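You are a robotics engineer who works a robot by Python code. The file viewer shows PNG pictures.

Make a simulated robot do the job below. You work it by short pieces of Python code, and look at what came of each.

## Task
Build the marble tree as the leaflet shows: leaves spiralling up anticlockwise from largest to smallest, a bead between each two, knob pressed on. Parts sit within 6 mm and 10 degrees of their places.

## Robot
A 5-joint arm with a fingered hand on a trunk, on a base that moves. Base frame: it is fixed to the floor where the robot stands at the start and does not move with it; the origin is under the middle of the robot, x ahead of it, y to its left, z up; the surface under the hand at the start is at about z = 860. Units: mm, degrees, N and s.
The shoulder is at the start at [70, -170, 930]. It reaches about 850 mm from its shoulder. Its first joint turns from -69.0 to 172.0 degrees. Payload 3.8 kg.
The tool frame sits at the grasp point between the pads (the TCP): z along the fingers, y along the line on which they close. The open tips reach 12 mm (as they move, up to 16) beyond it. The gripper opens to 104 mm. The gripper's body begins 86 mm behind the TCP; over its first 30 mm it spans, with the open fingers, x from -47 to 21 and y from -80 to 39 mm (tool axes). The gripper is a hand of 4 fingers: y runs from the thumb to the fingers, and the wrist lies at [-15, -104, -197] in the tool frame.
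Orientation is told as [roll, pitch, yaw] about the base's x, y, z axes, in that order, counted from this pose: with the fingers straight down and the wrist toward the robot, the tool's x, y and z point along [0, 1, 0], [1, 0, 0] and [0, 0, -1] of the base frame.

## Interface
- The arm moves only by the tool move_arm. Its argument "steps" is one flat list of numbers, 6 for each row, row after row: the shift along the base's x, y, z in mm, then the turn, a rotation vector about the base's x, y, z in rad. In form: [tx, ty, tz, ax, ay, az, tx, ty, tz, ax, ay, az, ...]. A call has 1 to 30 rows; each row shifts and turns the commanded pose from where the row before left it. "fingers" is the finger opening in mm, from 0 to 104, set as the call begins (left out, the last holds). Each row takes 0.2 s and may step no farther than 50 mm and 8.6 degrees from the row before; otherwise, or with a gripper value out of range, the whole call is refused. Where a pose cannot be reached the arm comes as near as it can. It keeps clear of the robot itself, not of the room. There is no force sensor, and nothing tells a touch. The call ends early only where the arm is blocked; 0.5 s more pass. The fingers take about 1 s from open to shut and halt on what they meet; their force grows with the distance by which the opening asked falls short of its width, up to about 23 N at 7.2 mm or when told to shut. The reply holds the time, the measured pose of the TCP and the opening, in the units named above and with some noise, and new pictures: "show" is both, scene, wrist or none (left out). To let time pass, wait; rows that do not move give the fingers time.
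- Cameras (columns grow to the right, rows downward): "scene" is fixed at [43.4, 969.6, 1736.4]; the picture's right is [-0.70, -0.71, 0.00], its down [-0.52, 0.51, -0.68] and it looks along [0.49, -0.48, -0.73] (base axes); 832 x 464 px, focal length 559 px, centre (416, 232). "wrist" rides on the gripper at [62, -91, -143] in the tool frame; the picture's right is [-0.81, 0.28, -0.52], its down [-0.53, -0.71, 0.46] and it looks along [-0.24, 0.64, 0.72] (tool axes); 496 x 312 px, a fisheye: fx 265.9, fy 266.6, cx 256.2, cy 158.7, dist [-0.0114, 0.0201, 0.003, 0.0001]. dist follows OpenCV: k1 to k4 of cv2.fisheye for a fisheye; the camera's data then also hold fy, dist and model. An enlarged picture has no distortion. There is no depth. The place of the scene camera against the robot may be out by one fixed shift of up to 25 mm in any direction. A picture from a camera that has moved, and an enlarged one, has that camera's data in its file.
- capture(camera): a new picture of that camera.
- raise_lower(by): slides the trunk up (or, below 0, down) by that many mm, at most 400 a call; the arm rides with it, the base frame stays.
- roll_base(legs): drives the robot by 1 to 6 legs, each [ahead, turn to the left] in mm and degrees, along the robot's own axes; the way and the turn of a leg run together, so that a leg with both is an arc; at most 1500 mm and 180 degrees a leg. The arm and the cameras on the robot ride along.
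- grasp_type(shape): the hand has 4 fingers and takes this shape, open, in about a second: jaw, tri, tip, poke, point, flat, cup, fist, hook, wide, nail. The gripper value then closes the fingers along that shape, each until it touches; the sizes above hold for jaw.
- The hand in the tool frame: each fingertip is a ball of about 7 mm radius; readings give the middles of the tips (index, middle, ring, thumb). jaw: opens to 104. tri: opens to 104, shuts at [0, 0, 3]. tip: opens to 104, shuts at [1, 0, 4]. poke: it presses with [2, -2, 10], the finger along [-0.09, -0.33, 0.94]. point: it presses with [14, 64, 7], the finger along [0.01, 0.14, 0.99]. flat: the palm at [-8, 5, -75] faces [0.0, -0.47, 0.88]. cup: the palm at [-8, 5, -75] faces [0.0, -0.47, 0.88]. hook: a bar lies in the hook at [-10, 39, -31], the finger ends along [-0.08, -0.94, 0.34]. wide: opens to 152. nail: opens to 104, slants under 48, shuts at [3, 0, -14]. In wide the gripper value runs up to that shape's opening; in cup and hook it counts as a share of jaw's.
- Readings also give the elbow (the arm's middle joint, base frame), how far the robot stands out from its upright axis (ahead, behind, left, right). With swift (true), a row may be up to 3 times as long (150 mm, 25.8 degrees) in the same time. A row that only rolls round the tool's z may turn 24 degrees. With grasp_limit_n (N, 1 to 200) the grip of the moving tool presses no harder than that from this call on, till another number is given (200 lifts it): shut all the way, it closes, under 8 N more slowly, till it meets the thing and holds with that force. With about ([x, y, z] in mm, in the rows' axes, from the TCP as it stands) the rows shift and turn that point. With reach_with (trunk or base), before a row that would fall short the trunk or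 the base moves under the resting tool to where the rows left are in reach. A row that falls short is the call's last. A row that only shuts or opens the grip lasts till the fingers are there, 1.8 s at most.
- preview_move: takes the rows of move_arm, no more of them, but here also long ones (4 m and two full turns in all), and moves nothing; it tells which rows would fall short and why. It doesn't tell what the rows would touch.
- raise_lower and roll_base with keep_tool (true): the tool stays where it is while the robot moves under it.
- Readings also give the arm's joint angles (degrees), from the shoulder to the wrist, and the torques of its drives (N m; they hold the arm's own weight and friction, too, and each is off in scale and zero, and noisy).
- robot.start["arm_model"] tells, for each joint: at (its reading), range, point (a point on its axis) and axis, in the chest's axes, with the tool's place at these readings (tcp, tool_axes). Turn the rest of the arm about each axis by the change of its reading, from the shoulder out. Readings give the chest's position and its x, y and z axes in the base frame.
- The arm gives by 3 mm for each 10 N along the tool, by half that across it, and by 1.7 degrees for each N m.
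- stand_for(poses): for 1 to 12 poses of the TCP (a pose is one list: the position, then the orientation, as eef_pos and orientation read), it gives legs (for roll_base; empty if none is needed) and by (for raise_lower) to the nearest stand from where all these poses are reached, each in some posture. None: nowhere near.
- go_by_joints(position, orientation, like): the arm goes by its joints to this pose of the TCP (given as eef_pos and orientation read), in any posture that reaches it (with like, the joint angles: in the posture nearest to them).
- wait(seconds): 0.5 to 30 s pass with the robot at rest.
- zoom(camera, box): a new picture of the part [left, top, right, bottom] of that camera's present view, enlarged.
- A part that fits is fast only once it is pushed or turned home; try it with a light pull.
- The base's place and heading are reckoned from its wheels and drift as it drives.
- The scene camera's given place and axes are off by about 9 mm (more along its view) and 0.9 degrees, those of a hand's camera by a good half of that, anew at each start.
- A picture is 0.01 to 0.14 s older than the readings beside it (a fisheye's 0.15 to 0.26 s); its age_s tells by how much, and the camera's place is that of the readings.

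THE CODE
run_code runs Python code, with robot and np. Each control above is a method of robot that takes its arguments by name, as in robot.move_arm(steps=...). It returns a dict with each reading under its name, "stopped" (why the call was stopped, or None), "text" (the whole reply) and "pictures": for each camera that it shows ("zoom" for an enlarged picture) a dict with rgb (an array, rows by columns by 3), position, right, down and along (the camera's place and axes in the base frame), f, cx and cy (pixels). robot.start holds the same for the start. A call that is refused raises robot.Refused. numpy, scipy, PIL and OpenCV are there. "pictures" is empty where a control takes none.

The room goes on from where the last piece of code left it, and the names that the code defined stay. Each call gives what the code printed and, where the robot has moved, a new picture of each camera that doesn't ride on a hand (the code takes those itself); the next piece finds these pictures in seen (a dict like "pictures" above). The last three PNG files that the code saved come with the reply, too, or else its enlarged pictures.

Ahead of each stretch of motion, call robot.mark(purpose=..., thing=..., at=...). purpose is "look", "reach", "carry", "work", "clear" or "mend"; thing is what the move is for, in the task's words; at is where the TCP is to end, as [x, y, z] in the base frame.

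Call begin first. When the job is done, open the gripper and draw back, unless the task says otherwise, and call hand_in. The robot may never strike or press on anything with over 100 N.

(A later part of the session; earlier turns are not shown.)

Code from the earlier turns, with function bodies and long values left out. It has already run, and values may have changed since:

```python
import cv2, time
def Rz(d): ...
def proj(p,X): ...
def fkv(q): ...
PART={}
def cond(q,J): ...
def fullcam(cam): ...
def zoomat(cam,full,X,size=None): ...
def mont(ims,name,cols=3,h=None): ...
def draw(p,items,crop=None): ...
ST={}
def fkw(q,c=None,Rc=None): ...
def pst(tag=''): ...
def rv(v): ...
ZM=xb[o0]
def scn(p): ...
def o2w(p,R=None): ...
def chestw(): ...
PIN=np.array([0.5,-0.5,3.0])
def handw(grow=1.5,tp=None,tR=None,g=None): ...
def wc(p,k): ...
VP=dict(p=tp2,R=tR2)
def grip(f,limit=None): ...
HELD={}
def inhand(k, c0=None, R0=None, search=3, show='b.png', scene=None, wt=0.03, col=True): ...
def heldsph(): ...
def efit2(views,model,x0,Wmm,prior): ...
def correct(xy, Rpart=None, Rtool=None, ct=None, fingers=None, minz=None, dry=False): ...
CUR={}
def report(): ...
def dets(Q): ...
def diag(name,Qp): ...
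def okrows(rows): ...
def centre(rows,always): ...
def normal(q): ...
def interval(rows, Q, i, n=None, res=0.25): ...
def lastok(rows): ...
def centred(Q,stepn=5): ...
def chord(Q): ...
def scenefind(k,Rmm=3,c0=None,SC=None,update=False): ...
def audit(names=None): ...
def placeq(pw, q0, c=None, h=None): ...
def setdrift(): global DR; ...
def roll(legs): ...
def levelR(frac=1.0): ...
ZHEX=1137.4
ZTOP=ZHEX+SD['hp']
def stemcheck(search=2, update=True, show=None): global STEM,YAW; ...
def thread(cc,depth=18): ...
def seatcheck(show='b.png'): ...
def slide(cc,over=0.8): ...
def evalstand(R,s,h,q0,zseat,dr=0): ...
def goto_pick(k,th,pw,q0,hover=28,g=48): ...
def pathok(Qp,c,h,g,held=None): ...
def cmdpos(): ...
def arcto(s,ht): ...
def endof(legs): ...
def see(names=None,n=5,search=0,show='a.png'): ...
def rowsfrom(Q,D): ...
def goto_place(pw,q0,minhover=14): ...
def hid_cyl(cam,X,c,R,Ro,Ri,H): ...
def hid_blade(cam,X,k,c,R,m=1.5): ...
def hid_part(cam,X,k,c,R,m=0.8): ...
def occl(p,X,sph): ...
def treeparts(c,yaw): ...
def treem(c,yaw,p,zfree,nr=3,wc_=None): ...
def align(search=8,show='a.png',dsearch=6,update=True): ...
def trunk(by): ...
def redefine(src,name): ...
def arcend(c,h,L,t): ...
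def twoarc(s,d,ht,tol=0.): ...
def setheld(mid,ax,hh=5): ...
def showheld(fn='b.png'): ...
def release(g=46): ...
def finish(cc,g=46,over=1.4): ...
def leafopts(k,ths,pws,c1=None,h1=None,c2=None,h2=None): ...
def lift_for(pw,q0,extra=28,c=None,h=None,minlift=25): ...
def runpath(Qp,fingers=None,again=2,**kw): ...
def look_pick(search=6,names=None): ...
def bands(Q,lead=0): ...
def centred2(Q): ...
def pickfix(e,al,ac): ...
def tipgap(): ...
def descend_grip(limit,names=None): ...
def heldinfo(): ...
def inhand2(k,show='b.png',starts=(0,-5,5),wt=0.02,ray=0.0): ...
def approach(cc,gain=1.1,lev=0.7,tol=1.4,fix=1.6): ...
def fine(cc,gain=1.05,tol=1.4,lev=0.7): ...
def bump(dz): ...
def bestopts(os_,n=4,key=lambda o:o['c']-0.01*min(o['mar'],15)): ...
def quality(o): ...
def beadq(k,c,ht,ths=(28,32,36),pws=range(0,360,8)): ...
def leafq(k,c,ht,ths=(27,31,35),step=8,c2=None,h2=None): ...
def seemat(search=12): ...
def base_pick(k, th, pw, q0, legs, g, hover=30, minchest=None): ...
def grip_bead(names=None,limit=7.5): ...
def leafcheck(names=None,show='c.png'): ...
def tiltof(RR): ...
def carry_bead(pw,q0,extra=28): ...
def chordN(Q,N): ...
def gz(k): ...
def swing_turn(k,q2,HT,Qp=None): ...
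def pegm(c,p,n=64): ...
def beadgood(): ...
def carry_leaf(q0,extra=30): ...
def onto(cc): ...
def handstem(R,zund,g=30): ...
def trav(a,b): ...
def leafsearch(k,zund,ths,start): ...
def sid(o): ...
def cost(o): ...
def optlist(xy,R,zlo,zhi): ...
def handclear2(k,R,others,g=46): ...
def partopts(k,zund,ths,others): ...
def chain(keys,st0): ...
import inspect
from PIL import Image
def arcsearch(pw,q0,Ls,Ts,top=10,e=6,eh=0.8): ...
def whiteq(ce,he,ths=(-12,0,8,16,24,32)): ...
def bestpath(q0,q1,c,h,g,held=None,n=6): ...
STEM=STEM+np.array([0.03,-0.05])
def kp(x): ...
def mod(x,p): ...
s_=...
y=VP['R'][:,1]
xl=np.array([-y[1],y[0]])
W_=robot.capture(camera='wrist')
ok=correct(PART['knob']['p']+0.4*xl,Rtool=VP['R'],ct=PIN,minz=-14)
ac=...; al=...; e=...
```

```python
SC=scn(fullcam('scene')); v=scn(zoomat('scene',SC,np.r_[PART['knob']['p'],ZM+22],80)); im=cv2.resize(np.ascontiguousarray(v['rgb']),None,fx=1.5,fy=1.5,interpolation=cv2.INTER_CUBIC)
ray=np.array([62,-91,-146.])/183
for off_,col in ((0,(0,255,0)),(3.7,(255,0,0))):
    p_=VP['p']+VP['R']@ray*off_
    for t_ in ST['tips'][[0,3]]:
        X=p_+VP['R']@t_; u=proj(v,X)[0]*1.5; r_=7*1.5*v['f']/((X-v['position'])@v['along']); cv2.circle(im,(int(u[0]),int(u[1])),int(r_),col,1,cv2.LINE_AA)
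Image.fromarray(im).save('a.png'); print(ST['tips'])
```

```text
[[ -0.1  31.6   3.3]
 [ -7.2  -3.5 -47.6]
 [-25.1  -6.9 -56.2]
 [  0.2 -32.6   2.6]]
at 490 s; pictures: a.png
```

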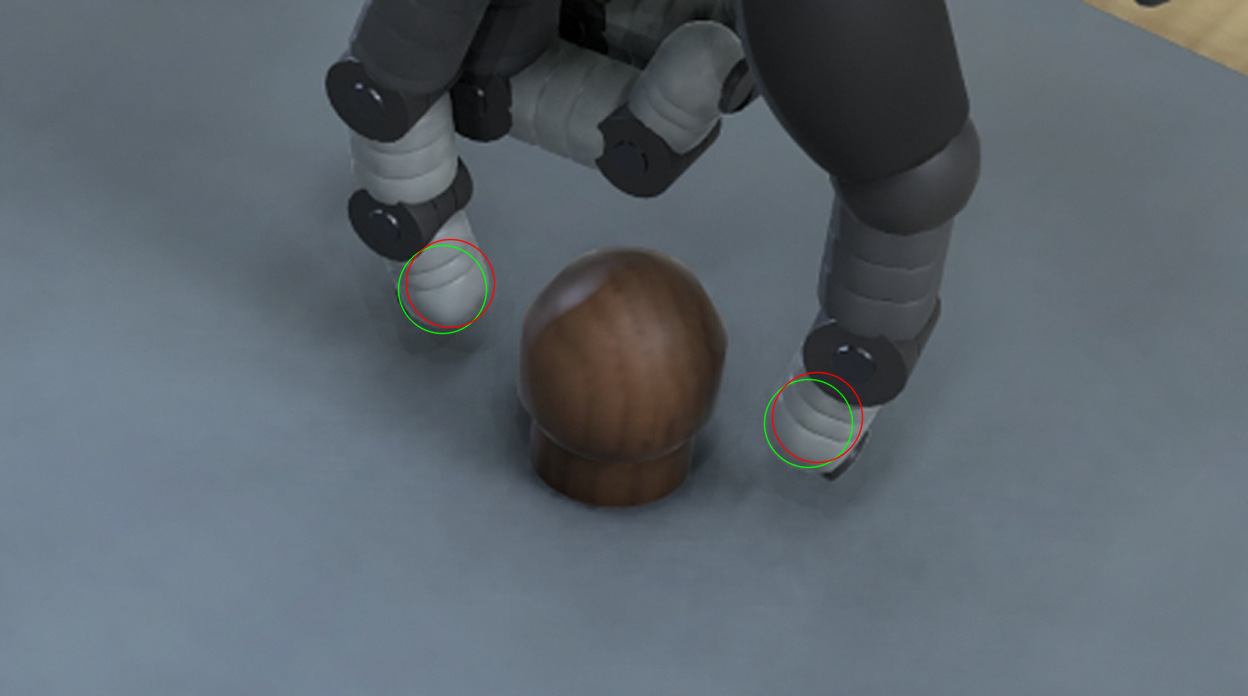

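```python
VP['p']=VP['p']+VP['R']@ray*2.2
grip(0,20); print(ST['g'],tipgap(),ST['tips'][[0,3]])
c0_=np.r_[PART['knob']['p'],ZM]; HELD.clear(); ct=VP['R'].T@(c0_-VP['p']); ct[1]=ST['tips'][[0,3],1].mean()
inhand('knob',ct,VP['R'].T@np.eye(3),search=3,wt=0.1,wz=0.6,col=False); heldinfo(); pst()
```

```text
26.9 25.799999999999997 [[  4.   19.1   3.6]
 [ -1.9 -20.7   2.2]]
Traceback (most recent call last):
  File "code287", line 4, in <module>
    inhand('knob',ct,VP['R'].T@np.eye(3),search=3,wt=0.1,wz=0.6,col=False); heldinfo(); pst()
    ~~~~~~^^^^^^^^^^^^^^^^^^^^^^^^^^^^^^^^^^^^^^^^^^^^^^^^^^^^^^^^^^^^^^^^
  File "code4", line 11, in onz
    d=ray(p,u,v); return p['position']+d*(zz-p['position'][2])/d[2]
TypeError: 'numpy.ndarray' object is not callable
at 492 s; pictures: scene, 9310_zoom.png
```

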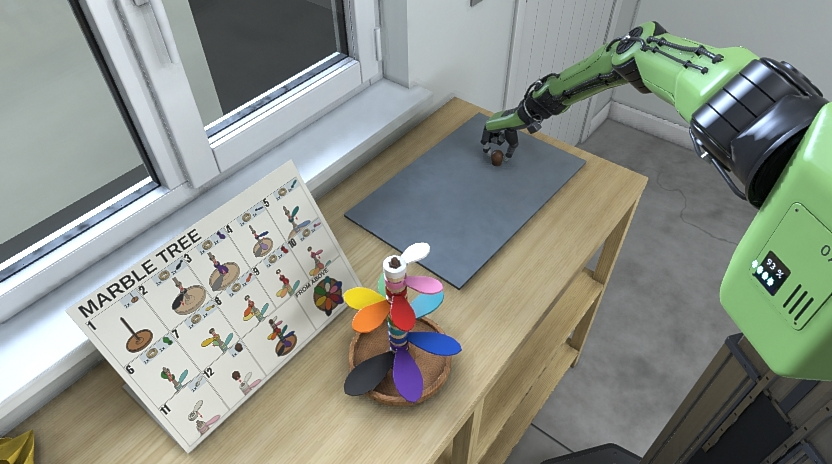

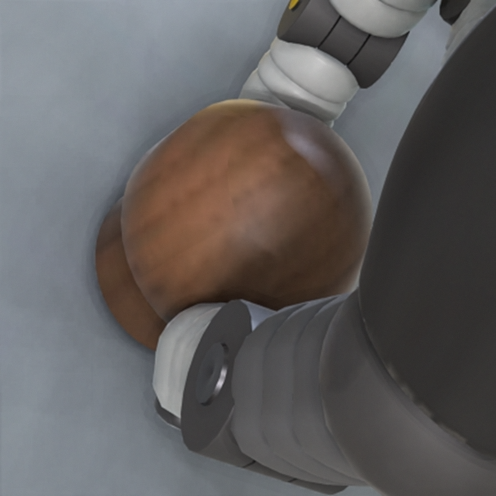

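```python
import linecache,re
hits=[]
for fn,ent in list(linecache.cache.items()):
    if len(ent)==4 and (fn.startswith('code') or fn.startswith('<redef')):
        t=''.join(ent[2])
        for m in re.finditer(r'^def ray\(.*\n(?:[ \t]+.*\n)*',t+'\n',re.M): hits.append((fn,m.group(0)))
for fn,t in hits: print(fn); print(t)
```

```text
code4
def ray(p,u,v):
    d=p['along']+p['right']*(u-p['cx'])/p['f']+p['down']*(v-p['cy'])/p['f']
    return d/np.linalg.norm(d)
at 492 s; pictures: none, as the robot has not moved
```

```python
redefine(hits[-1][1],'ray')
inhand('knob',ct,VP['R'].T@np.eye(3),search=3,wt=0.1,wz=0.6,col=False); heldinfo(); pst()
SC=scn(fullcam('scene')); v=wc(scn(zoomat('scene',SC,np.r_[PART['knob']['p'],ZM+22],80)),None); v['tag']='s'
sph=handw(0,VP['p'],VP['R'])
def modk(x,p): A=rv([x[2],x[3],0]); return knobm(c0_+[x[0],x[1],0],A,p)
x,info,sd=efit2([(v,sph)],modk,np.zeros(4),(2,1.3,.8,.5),lambda x:x*[.02,.02,.1,.1]); print(x.round(2),info,sd.round(2))
mont([draw(v,[modk(x,v)],200)],'a.png')
```

```text
in hand knob middle [ 2.37 -1.16  2.77] axis [-0.015 -0.001 -1.   ] change [-1.4   0.16  2.35  0.7   0.02  0.  ] world c [655.  105.7 871.2] tilt [ 0.  -0.7] yaw 0.0 {'n': 67, 'inl': 0.99, 'med': 0.031}
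  tip heights over the underside (index, thumb) [18.1 19.7] across [ 1.6 -4.3]
 t 492.2 tcp [647.2  88.1 894.5] psi 11.8 th -0.2 lev 0.1 q [-50.7  67.   43.7  17.6 104.6] chest [ -56.   385.4 1389.8] h 58.85 g 26.9 | fk err [-1.  -0.8 -0.4] [-0.1 -0.  -0.1] stopped None
[-0.13  0.14 -0.68  0.19] ['s:85/94'] [0.16 0.22 0.79 0.58]
at 492 s; pictures: b.png, a.png
```

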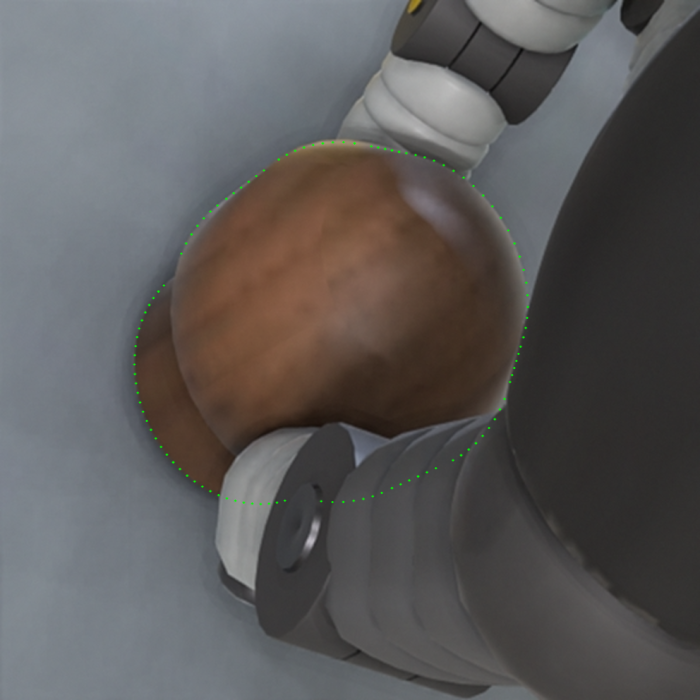

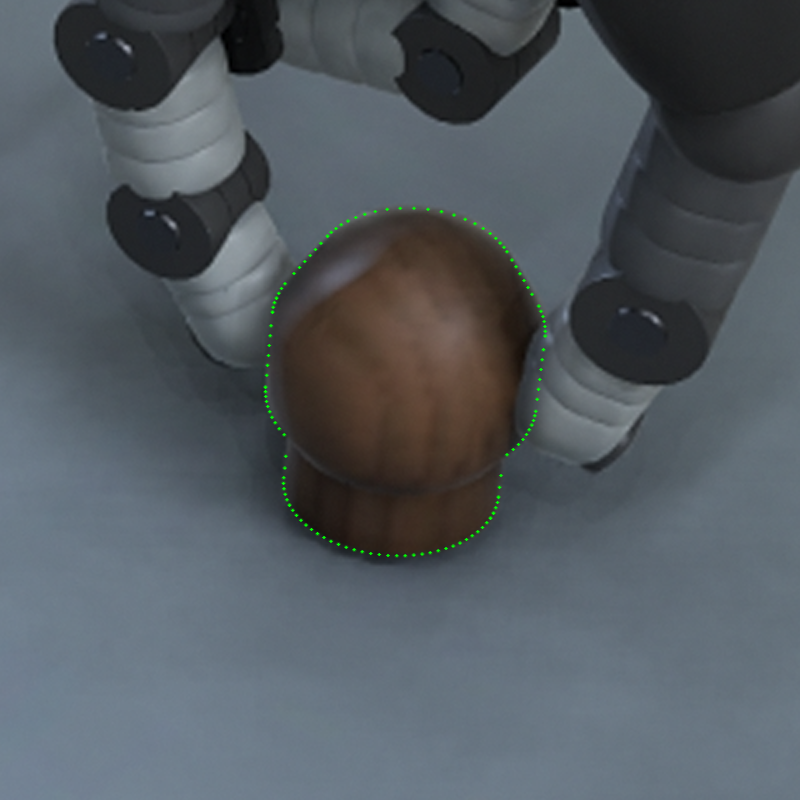

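```python
for pw in (68,74,80,86,92):
    q2,zc,Rt=placeq(pw,np.array([-42,134,121,-12,118.])); dq,dz=cond(q2[None],fkv(q2[None])[3]); print(pw,q2.round(),round(zc),dq.round(1),dz.round(1))
s_=inspect.getsource(heldsph).replace("S=[[0,0,7,18]]","S=[[0,0,7,18]] if k!='knob' else [[0,0,20,18],[0,0,7,14]]"); redefine(s_,'heldsph')
```

```text
68 [-48. 137. 125. -28. 130.] 1479 [[1.5 2.4 1.6 2.8 3.9]] [5.5]
74 [-46. 134. 124. -23. 123.] 1470 [[1.1 2.3 1.5 2.9 3.5]] [6.7]
80 [-44. 132. 122. -17. 116.] 1463 [[0.8 2.1 1.4 2.9 3.1]] [8.4]
86 [-42. 131. 121. -11. 110.] 1457 [[0.9 1.9 1.5 3.  2.8]] [10.]
92 [-41. 130. 119.  -5. 105.] 1451 [[1.1 1.9 1.5 3.1 2.5]] [11.6]
at 492 s; pictures: none, as the robot has not moved
```

```python
CUR['ppw']=88
q2=lift_for(88,np.array([-42,131,120,-9,108.]),extra=26); old=HELD['R'][:,2].copy(); print(ST['tips'][[0,3]],ST['g'])
inhand('knob',search=2,wt=0.1,wz=0.3,col=False); heldinfo(); print(np.degrees(np.linalg.norm(old-HELD['R'][:,2])))
q2,zc,Rt=placeq(88,q2); c,h=chestw(); print(q2.round(1),'hover',c[2]-zc)
Qb=bestpath(ST['q'],q2,c,h,32,heldsph(),n=4); p_=fkv(Qb[::12])[0]; print((p_@Rz(h).T+c).round())
```

```text
place q [-42.1 130.4 120.1  -8.8 108.4] chest 1455 now 1390
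  lifted 91, tips gap 25.9
[[  2.1  18.5   4.3]
 [  2.2 -21.4   2.6]] 24.5
  in hand knob middle [1.76 1.4  6.68] axis [-0.023  0.03  -0.999] change [ 2.84 -0.71 -3.9   0.04  1.84  0.  ] world c [657.1 105.6 958.3] tilt [ 1.9 -0.8] yaw 0.0 {'n': 68, 'inl': 0.99, 'med': 0.046}
  tip heights over the underside (index, thumb) [21.9 22.4] across [0.4 0.5]
1.8431742359526158
[-41.2 127.7 121.5 -10.5 106. ] hover 20.75892315873648
[(18, 690), (18, 690), (18, 690), (18, 690)]
{'table': (84, 0.0), 'wall': (126, 0.57), 'parts': (940, 0.0), 'stem': (14, 1.0), 'tree': (26, 1.0)}
[[ 658.  106.  985.]
 [ 658.  168.  987.]
 [ 651.  230.  993.]
 [ 640.  288. 1002.]
 [ 628.  345. 1015.]
 [ 612.  401. 1032.]
 [ 592.  458. 1053.]
 [ 570.  517. 1084.]
 [ 546.  571. 1124.]
 [ 520.  613. 1163.]
 [ 494.  638. 1189.]
 [ 467.  651. 1199.]
 [ 439.  654. 1198.]]
at 494 s; pictures: scene, b.png
```

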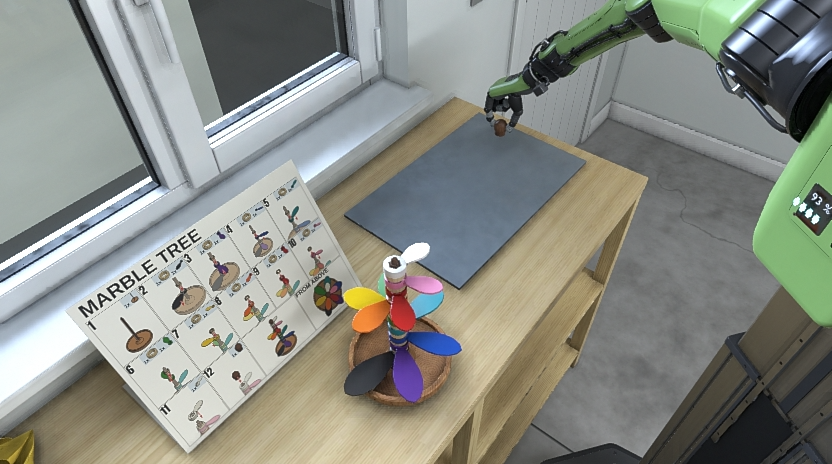

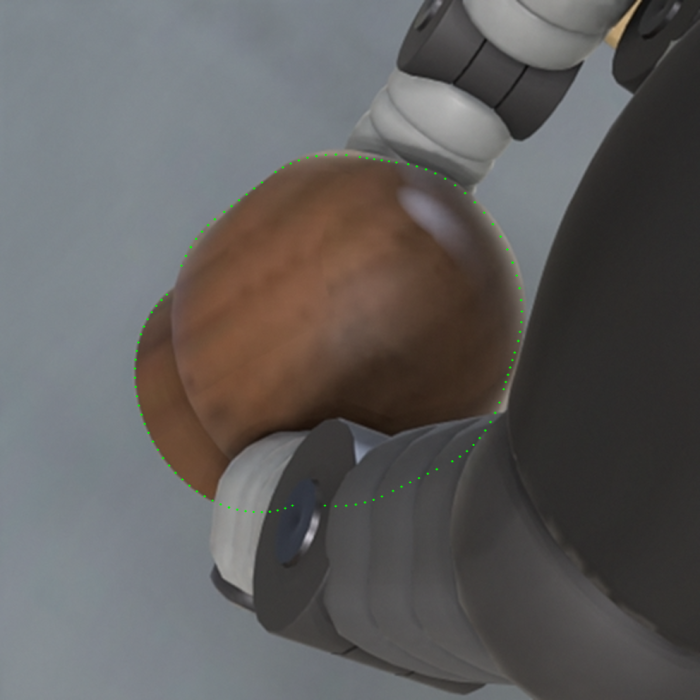

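```python
ok=runpath(Qb); pst(); print(ST['tips'][[0,3]])
if ok:
    cc,RR=align(search=8,update=True); heldinfo()
```

```text
STOPPED None ["row 5 (row 5: the arm can't take that pose from this posture; short by 33.0 mm and 4.0 degrees)"] ['mean -0.1 slope 0.5 sd 0.7 chord -0.46 Nz -0.7']
  going on along the same path, deviation 0.2
STOPPED None ["row 10 (row 10: the arm can't take that pose from this posture; short by 38.0 mm and 4.0 degrees)"] ['mean 0.3 slope 0.1 sd 0.7 chord -0.37 Nz -0.6']
  going on along the same path, deviation 0.9
  moved 8 rows [-0.3  0.   2.4] ['mean 0.6 slope -0.1 sd 0.7 chord -0.45 Nz -0.5'] q err [-0.   0.1 -0.1 -0.2 -0.1]
 t 499.8 tcp [ 423.9  640.8 1195.8] psi 87.4 th -1.6 lev 1.8 q [-41.2 127.8 121.4 -10.7 105.9] chest [ -56.9  386.7 1480.1] h 58.85 g 25.1 | fk err [-0.  -0.  -1.1] [0. 0. 0.] stopped None
[[  4.4  19.1   3.8]
 [  2.5 -21.    2.5]]
  align: search [-4.5 -0.9  0.6] (492/418) hand shift [-0.6 -1.3  3. ] [-0.01 -0.13 -0.07] in-hand change [ 1.9 -0.6 -0.8] [-0.1  1.5  0. ] ['shub:91/93', 'whub:66/69', 'wstem:150/183']
  part - stem xy [-2.18  0.42] underside over peg top 25.8 tilt [1.2 0.1]  sd [0.17 0.15 0.26 0.38 0.37]
  tip heights over the underside (index, thumb) [21.6 21.7] across [ 1.3 -0.5]
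at 500 s; pictures: scene, a.png
```

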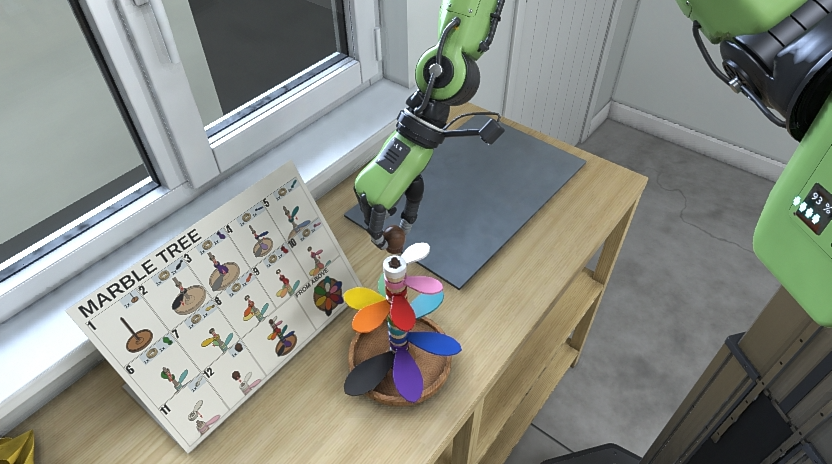

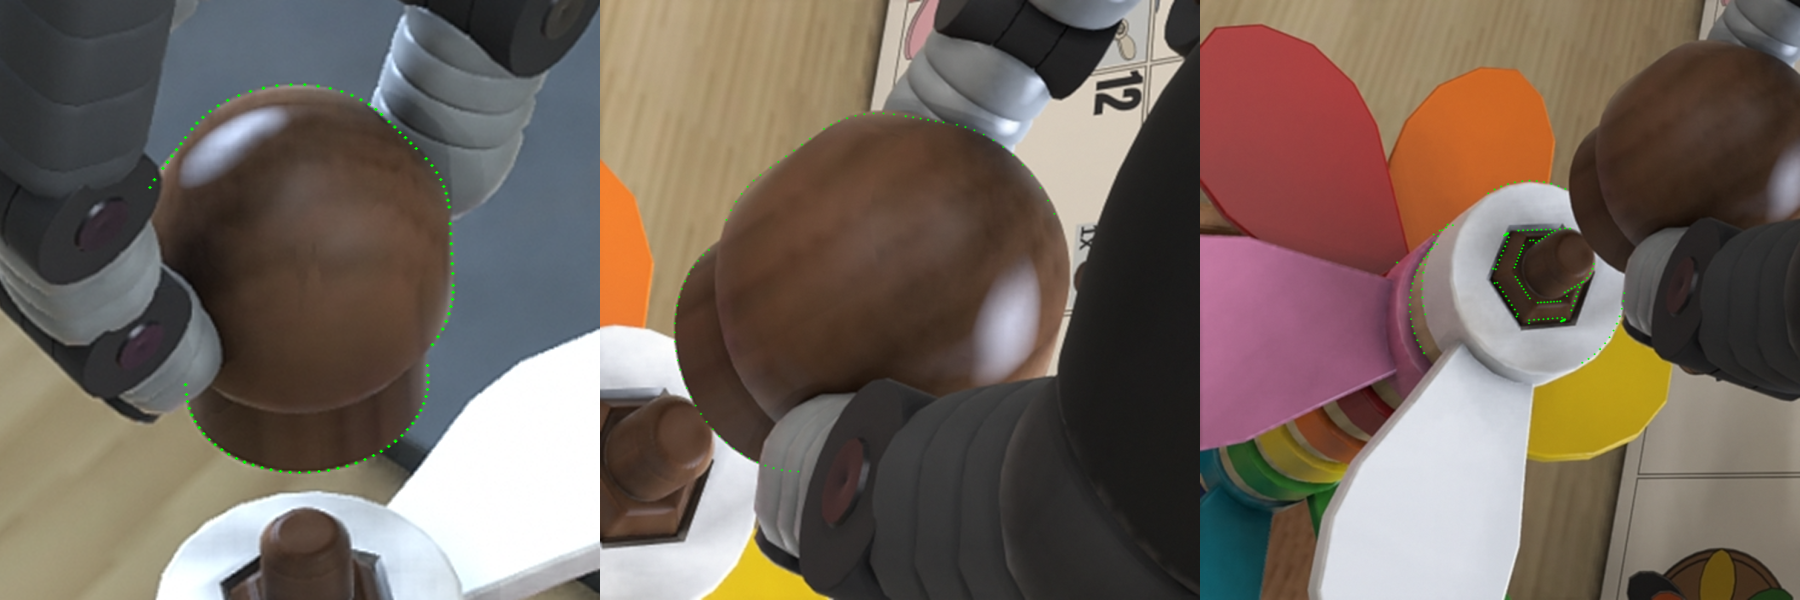

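```python
trunk(-(cc[2]-ZTOP-6)); cc,RR=align(search=3,dsearch=4); heldinfo(); pst(); print(ST['tips'][[0,3]],ST['tau'])
```

```text
align: search [-2.2 -0.2  0.6] (237/213) hand shift [ 0.4  0.  -0.4] [ 0.03 -0.36 -0.02] in-hand change [ 0.2 -0.5 -0.8] [ 0.1 -0.2  0. ] ['shub:92/94', 'whub:67/70', 'wstem:100/111']
  part - stem xy [-1.97 -0.07] underside over peg top 6.4 tilt [ 1.  -0.1]  sd [0.13 0.12 0.22 0.39 0.35]
  tip heights over the underside (index, thumb) [20.8 20.9] across [ 1.1 -0.8]
 t 500.8 tcp [ 423.6  639.5 1177. ] psi 87.5 th -1.5 lev 1.8 q [-41.2 127.5 121.4 -10.7 105.6] chest [ -56.7  386.4 1460.1] h 58.85 g 25.1 | fk err [-0.7 -0.6  0.4] [-0.1  0.1  0.1] stopped None
[[  4.4  19.1   3.8]
 [  2.5 -21.    2.5]] [10.44  4.06 -0.63  0.02  0.12]
at 501 s; pictures: scene, a.png
```

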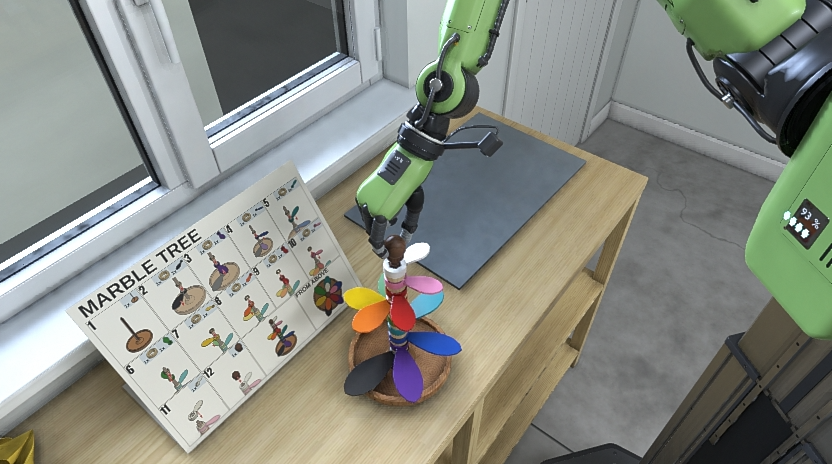

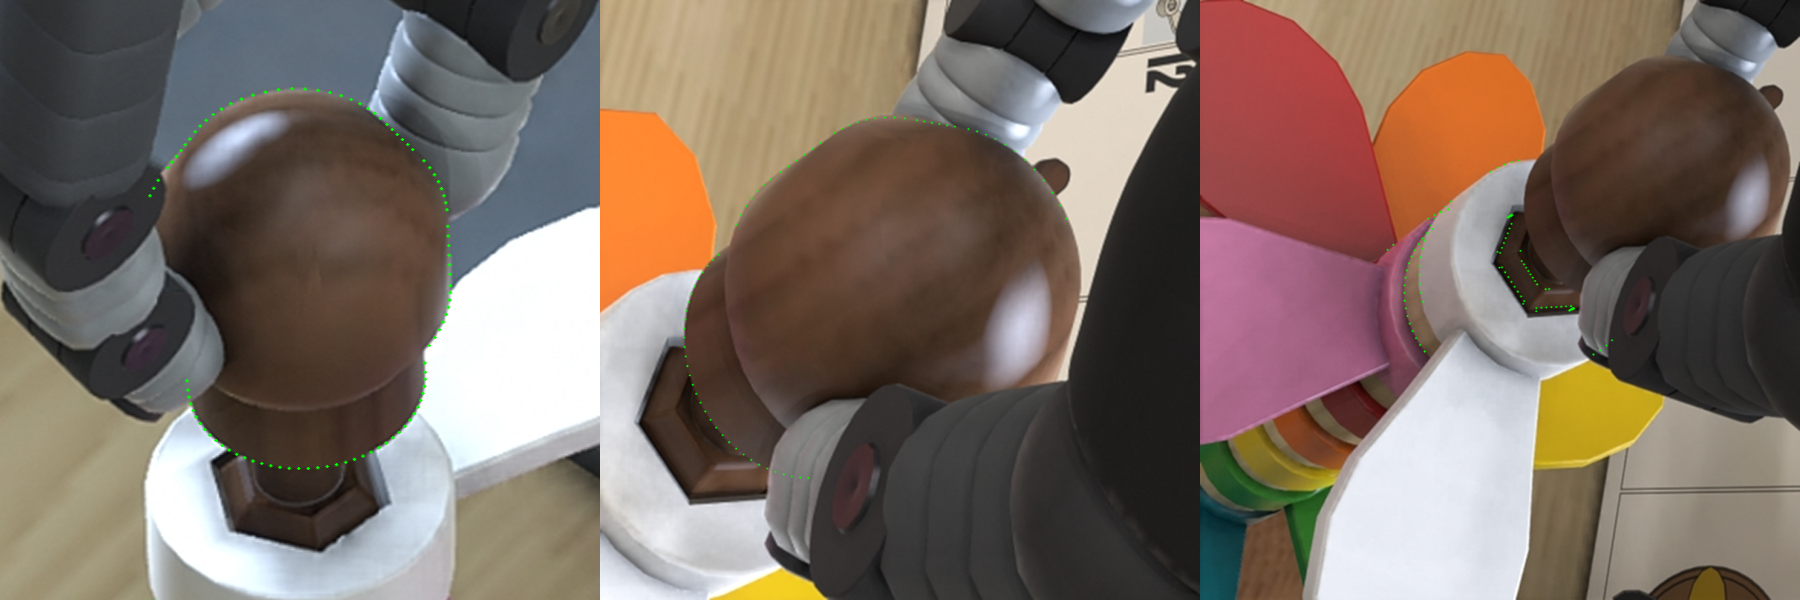

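```python
setdrift(); ok=correct(STEM,levelR(0),minz=-4.5)
cc,RR=align(search=2,dsearch=3); heldinfo(); pst(); print(ST['tips'][[0,3]],ST['tau'])
```

```text
drift [10.02 11.07  0.58] base s,d,h 400 5 59.4 residual [-0.1 -0.1  2.4]
  correct by [1.98 0.08] [-0.  0.  0.] dz -0.2 q [-41.2 127.4 121.  -10.3 105.5] margin 19.6
  moved 1 rows [0. 0. 0.] [] q err [ 0.   0.1 -0.1  0.1  0.2]
  align: search [-2.4  0.9 -0.6] (295/108) hand shift [-0.3 -0.9  1.2] [-0.11  0.02 -0.01] in-hand change [-1.4  0.3  0. ] [ 1.5 -0.8  0. ] ['shub:94/96', 'whub:62/64', 'wstem:87/94']
  part - stem xy [1.66 0.28] underside over peg top 5.2 tilt [ 0.2 -1.5]  sd [0.14 0.12 0.22 0.4  0.38]
  tip heights over the underside (index, thumb) [20.2 21.2] across [-2.4  1.6]
 t 501.4 tcp [ 426.6  638.8 1175.3] psi 87.5 th -1.5 lev 1.8 q [-41.2 127.5 120.9 -10.2 105.7] chest [ -55.9  387.4 1458. ] h 58.85 g 23.4 | fk err [-0.8 -2.8  0.6] [-0.1  0.   0.2] stopped None
[[  0.   18.3   4. ]
 [  3.9 -20.4   2.8]] [11.32  4.88 -0.36  0.03  0.19]
at 501 s; pictures: scene, a.png
```

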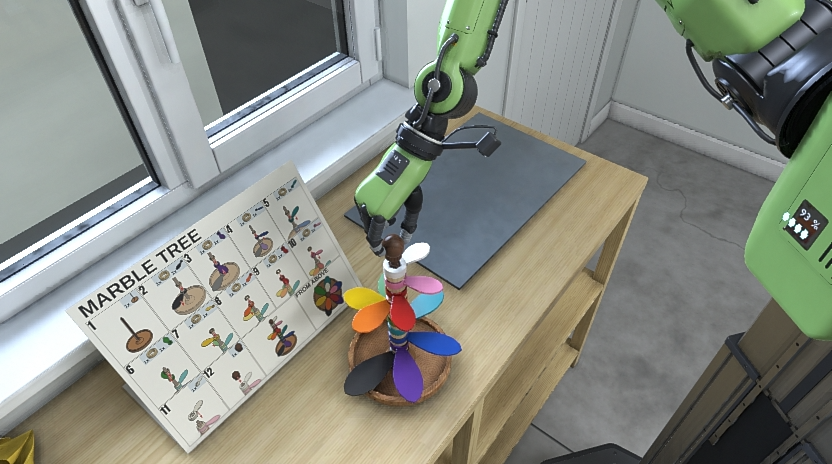

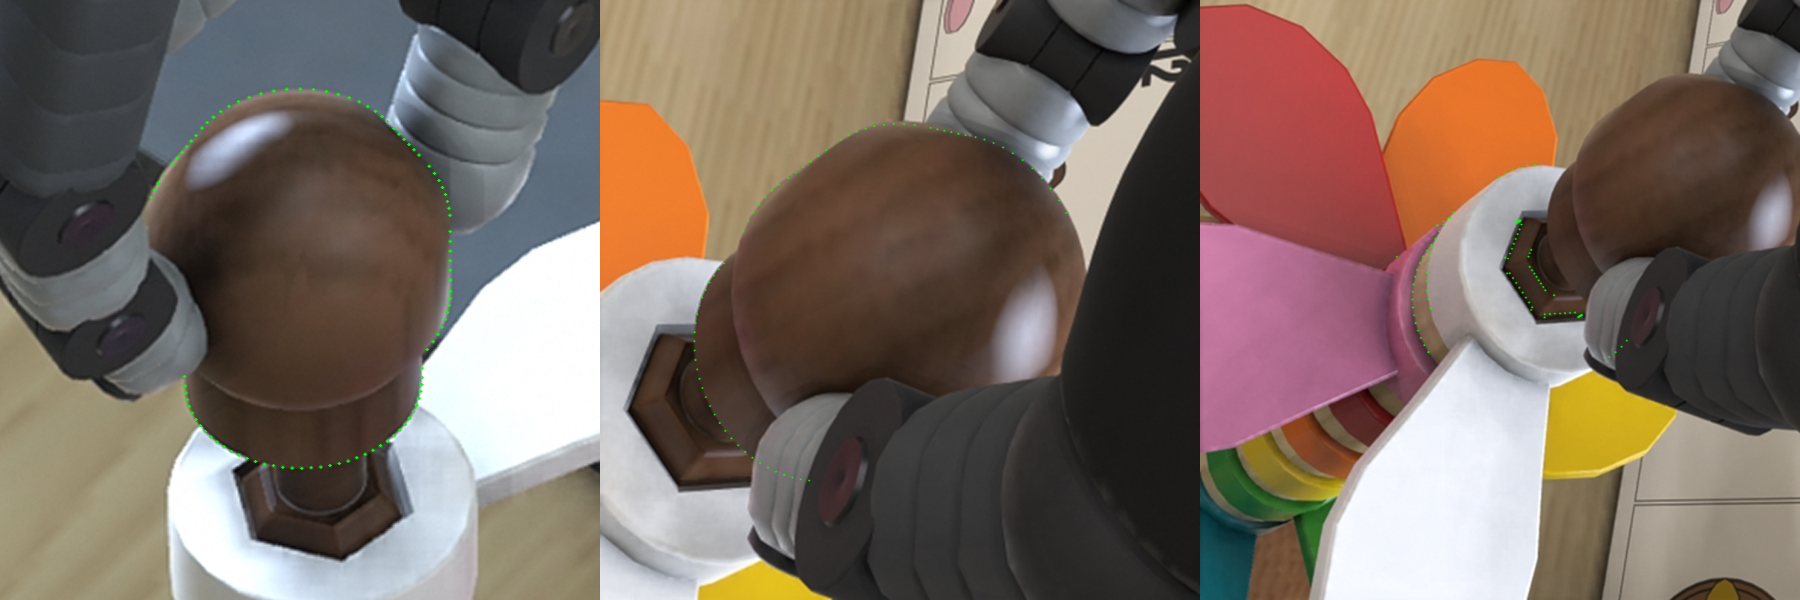

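```python
grip(0,11); print(ST['t'],ST['tips'][[0,3]],ST['g'])
cc,RR=align(search=3,dsearch=3); heldinfo(); pst()
```

```text
502.1 [[  0.   19.4   4.2]
 [  3.2 -21.6   3.2]] 24.8
  align: search [-1.8  0.6  0.6] (455/401) hand shift [-0.3 -0.4  0.8] [-0.07 -0.04 -0.05] in-hand change [-0.3  0.5  0.6] [-0.4 -0.1  0. ] ['shub:99/100', 'whub:62/64', 'wstem:98/120']
  part - stem xy [1.75 0.38] underside over peg top 5.4 tilt [ 0.1 -1.1]  sd [0.15 0.12 0.23 0.39 0.38]
  tip heights over the underside (index, thumb) [20.8 21.2] across [-2.1  1.1]
 t 502.1 tcp [ 426.5  638.9 1175.4] psi 87.5 th -1.5 lev 1.8 q [-41.2 127.5 121.  -10.2 105.6] chest [ -55.9  387.4 1458. ] h 58.85 g 24.8 | fk err [-0.1 -2.5  0.8] [-0.1  0.   0.1] stopped None
at 502 s; pictures: scene, a.png
```

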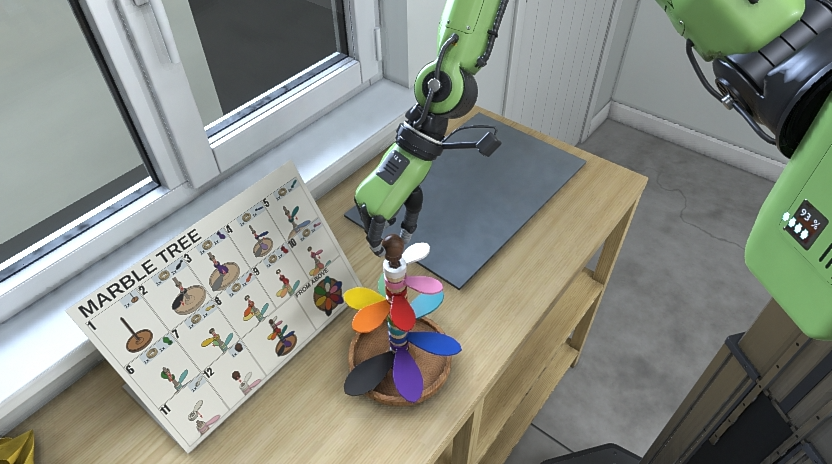

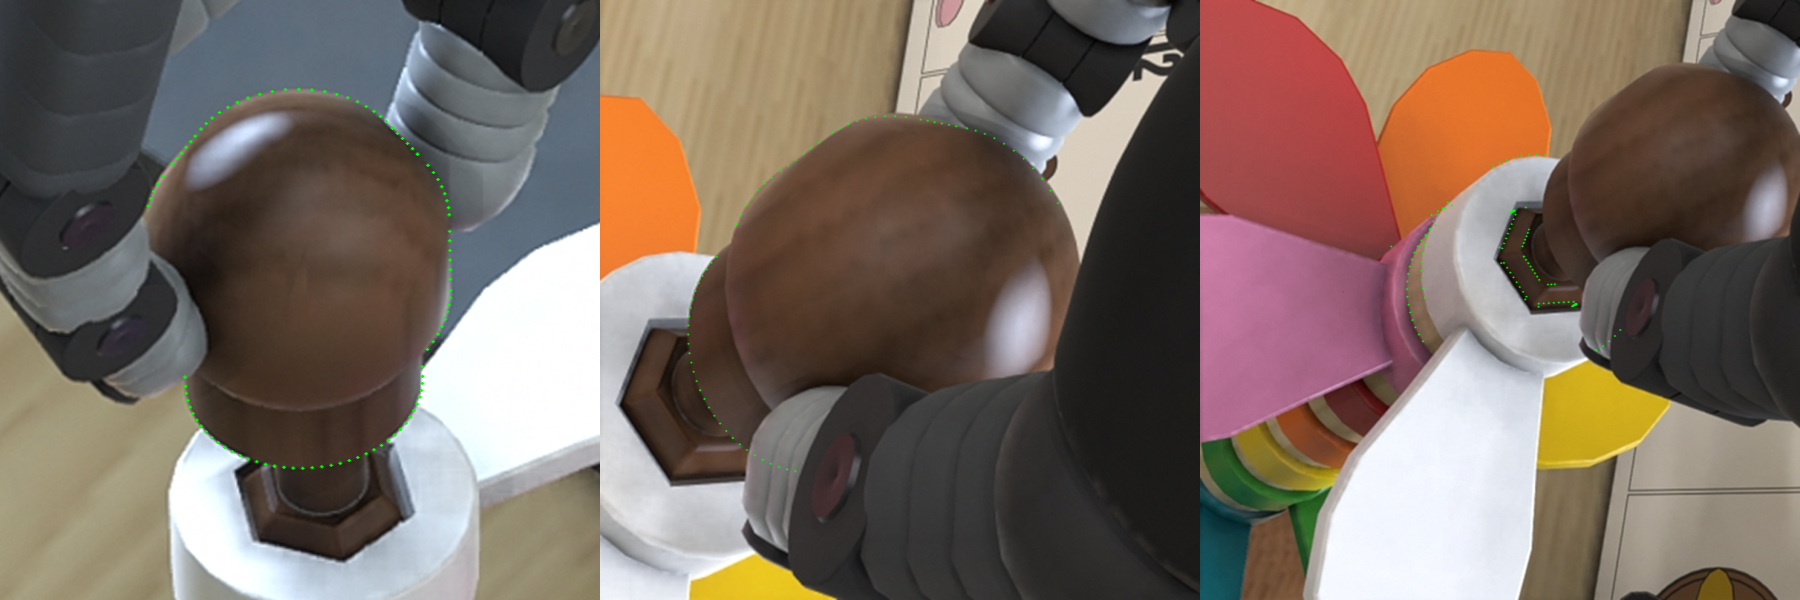

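```python
e_=cc[:2]-STEM; ok=correct(STEM+0.1*e_,levelR(0),minz=-4)
cc,RR=align(search=3,dsearch=3); heldinfo(); pst(); print(ST['tips'][[0,3]],ST['tau'])
```

```text
correct by [-1.56 -0.33] [0. 0. 0.] dz -0.2 q [-41.2 127.5 121.3 -10.5 105.6] margin 19.5
  moved 1 rows [0. 0. 0.] [] q err [-0.   0.1  0.1 -0.1  0.2]
  align: search [-3.   0.2  0.6] (322/312) hand shift [-0.1  0.6 -0.3] [ 0.12 -0.52 -0.01] in-hand change [-0.7 -0.6 -0.7] [ 0.7 -0.8  0. ] ['shub:92/97', 'whub:62/65', 'wstem:99/116']
  part - stem xy [0.98 0.14] underside over peg top 5.5 tilt [-0.6 -1.8]  sd [0.14 0.12 0.23 0.39 0.35]
  tip heights over the underside (index, thumb) [21.1 21.4] across [-1.4  0.4]
 t 502.8 tcp [ 424.7  640.7 1175.1] psi 87.5 th -1.5 lev 1.8 q [-41.2 127.6 121.4 -10.6 105.8] chest [ -55.9  387.5 1458. ] h 58.85 g 25.9 | fk err [ 0.1 -0.5  0.7] [-0.  -0.   0.1] stopped None
[[  0.   19.1   3. ]
 [  1.8 -21.3   2.6]] [10.54  4.89 -0.73  0.07  0.14]
at 503 s; pictures: scene, a.png
```

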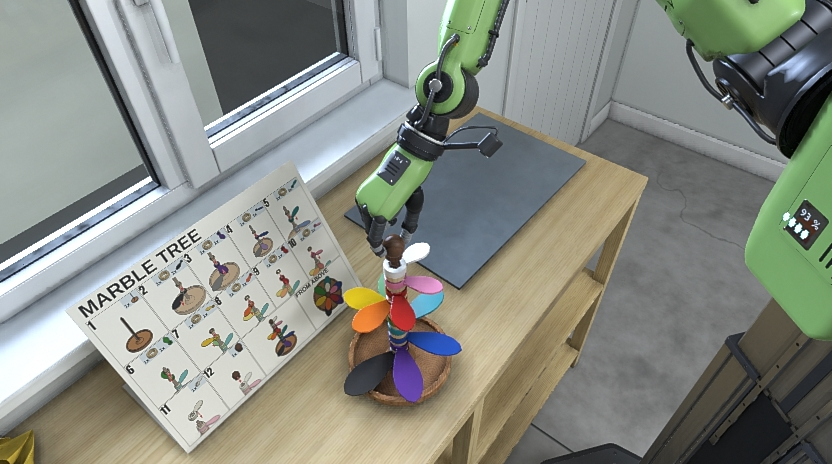

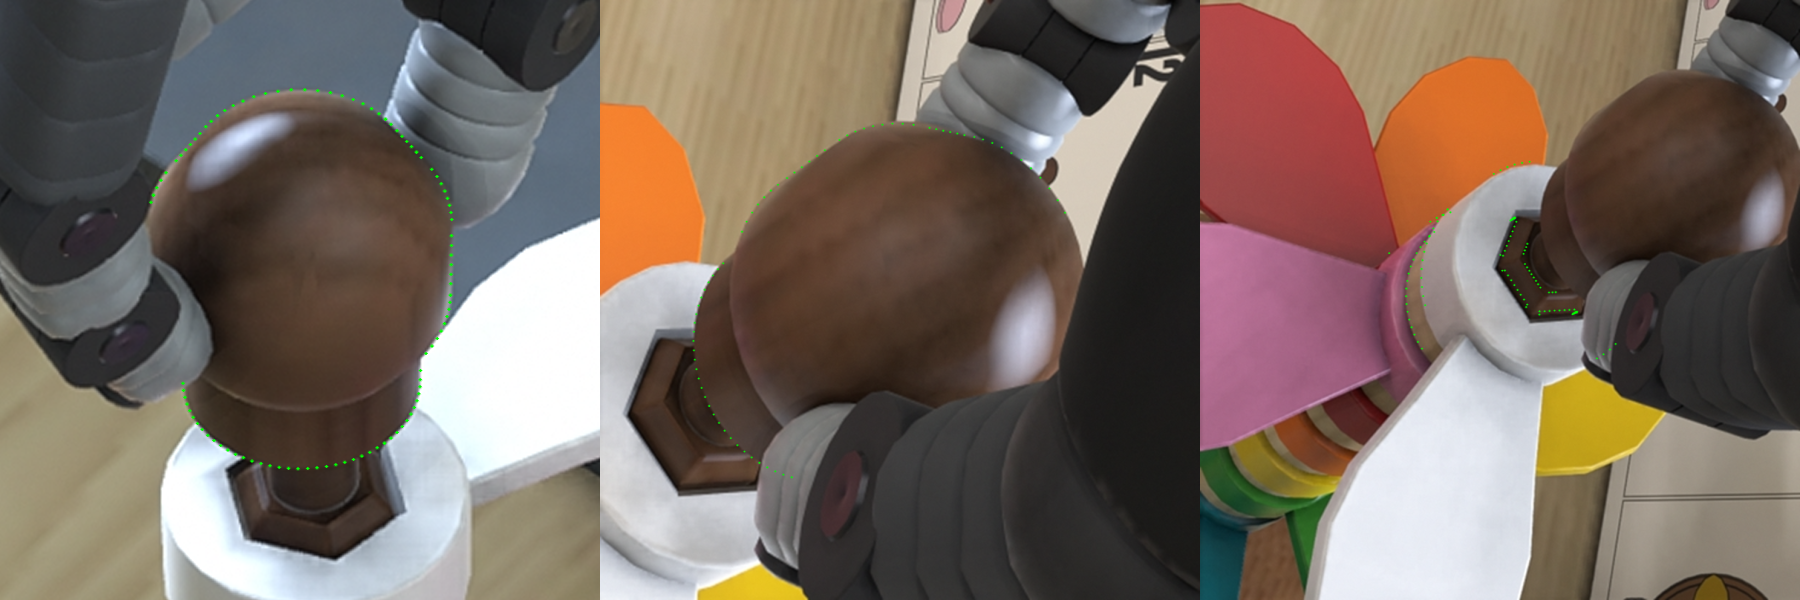

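```python
robot.mark(purpose="work",thing="knob",at=(VP['p']-[0,0,cc[2]-ZHEX]).round().tolist())
tau0=ST['tau'].copy(); z0=ST['p'][2]
trunk(-(cc[2]-ZTOP+5)); print(ST['p'][2]-z0,ST['tau']-tau0)
cc,RR=align(search=3,dsearch=3); heldinfo(); pst()
```

```text
-11.099999999999909 [ 1.   -0.4  -0.32  0.   -0.01]
  align: search [ 0.9  0.4 -0.6] (129/110) hand shift [-0.2 -0.  -0.4] [-0.13  0.09 -0.  ] in-hand change [-0.   0.1 -0. ] [0.2 2.  0. ] ['shub:93/97', 'whub:64/65', 'wstem:41/42']
  part - stem xy [0.53 0.1 ] underside over peg top -5.4 tilt [ 1.3 -2. ]  sd [0.16 0.14 0.25 0.39 0.36]
  tip heights over the underside (index, thumb) [21.  21.6] across [-0.9 -1.1]
 t 503.6 tcp [ 422.6  639.4 1164. ] psi 87.5 th -1.5 lev 1.8 q [-41.1 127.5 121.4 -10.5 105.7] chest [ -56.3  386.9 1447.8] h 58.85 g 25.9 | fk err [-1.6 -1.4 -0.8] [-0.1 -0.1  0.1] stopped None
at 504 s; pictures: scene, a.png
```

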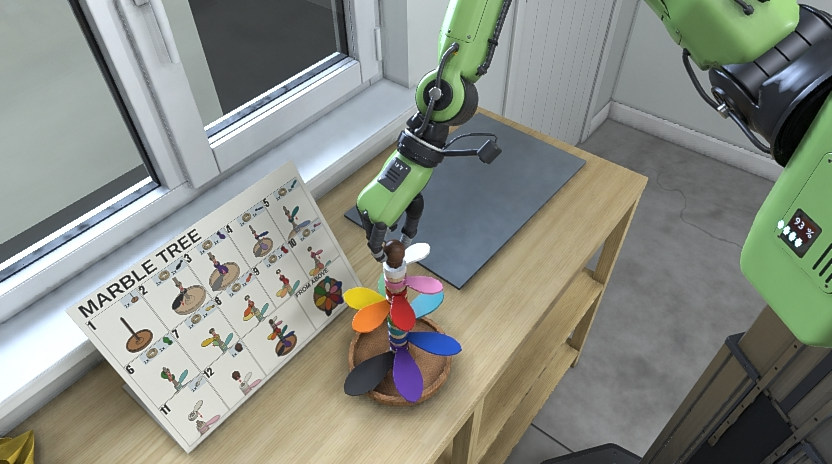

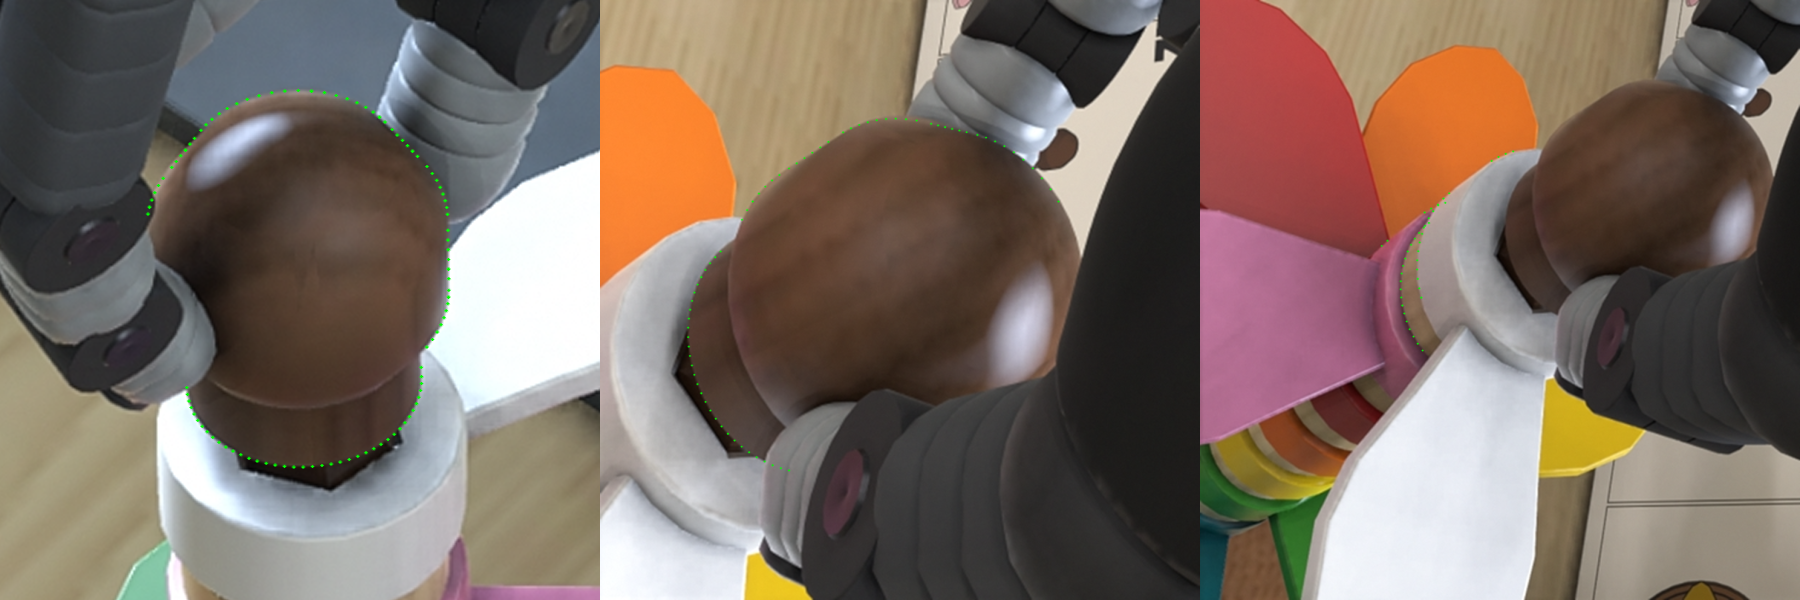

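```python
src='''
def knobz(show='b.png',sph=True):
    SC=scn(fullcam('scene')); c=np.r_[STEM,ZHEX]; a=wc(scn(zoomat('scene',SC,c+[0,0,10],110)),None); a['tag']='s'; hs=handw(0,VP['p'],VP['R']) if sph else None
    r=a['right'].copy(); r[2]=0; r/=np.linalg.norm(r); ax=np.cross([0,0,1],r)
    mod=lambda x,p: knobm(c+r*x[0]+[0,0,x[1]],rv(ax*x[2]),p)
    zs=np.arange(-3,14,.25); sc=[score(a,mod(np.array([0,z_,0]),a),hs) for z_ in zs]
    x,info,sd=efit2([(a,hs)],mod,np.array([0,zs[np.argmax(sc)],0]),(1.3,.8,.5),lambda x:x*[.05,.01,.05])
    # the white hub, as the reference
    ch=np.r_[STEM,FREE[0]-14.3]; Rw=Rz(YAW+600); ko=np.vstack([hs,heldocc('knob',c+[0,0,x[1]],np.eye(3))]) if sph else heldocc('knob',c+[0,0,x[1]],np.eye(3))
    def modh(y,p):
        X,T,w=ring('hub',ch+r*y[0]+[0,0,y[1]],Rw,p); w=w.copy(); w[144:]=0; return X,T,w
    y,infoh,sdh=efit2([(a,ko)],modh,np.zeros(2),(1.3,.8,.5),lambda y:y*.05)
    print('  knob: over the hexagon %.2f, sideways %.2f, tilt %.1f'%(x[1],x[0],x[2]),info,'| white hub: up %.2f sideways %.2f'%(y[1],y[0]),infoh)
    if show: mont([draw(a,[mod(x,a),modh(y,a)])],show,h=620)
    return x[1]
def force(tau0):
    q=ST['q']; Jz=np.array([(fkc(q+np.eye(5)[i]*.05)[0]-fkc(q-np.eye(5)[i]*.05)[0])/np.radians(.1) for i in range(5)])[:,2]/1000
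    d=ST['tau']-tau0; sig=np.array([.6,.5,.3,.06,.06]); F=-((d*Jz/sig**2).sum()/(Jz**2/sig**2).sum())
    print('  torque change',d.round(2),'levers',Jz.round(2),'push up on the hand about %.1f N'%F); return F
'''
redefine(src,'knobz')
kz=knobz(show=None); tau0=(tau0+ST['tau'])/2
grip(0,16); print(ST['tips'][[0,3]]); zt0=ST['p'][2]; zc0=ST['c'][2]; KZ0=kz; DOWN=0
trunk(-(kz+2.5)); DOWN+=kz+2.5; print('tcp moved',ST['p'][2]-zt0,'of',-DOWN); force(tau0); kz=knobz()
```

```text
knob: over the hexagon 6.82, sideways -0.56, tilt 0.8 ['s:92/95'] | white hub: up 0.38 sideways -0.15 ['s:43/44']
[[  1.5  19.5   3.6]
 [ -0.2 -21.5   2.6]]
tcp moved -4.7000000000000455 of -9.316882225625442
  torque change [-4.75 -0.2   0.87  0.03 -0.03] levers [ 0.4   0.08 -0.07 -0.03  0.01] push up on the hand about 8.6 N
  knob: over the hexagon 3.04, sideways -0.21, tilt -0.1 ['s:79/80'] | white hub: up 0.50 sideways -0.17 ['s:40/41']
at 505 s; pictures: scene, b.png
```

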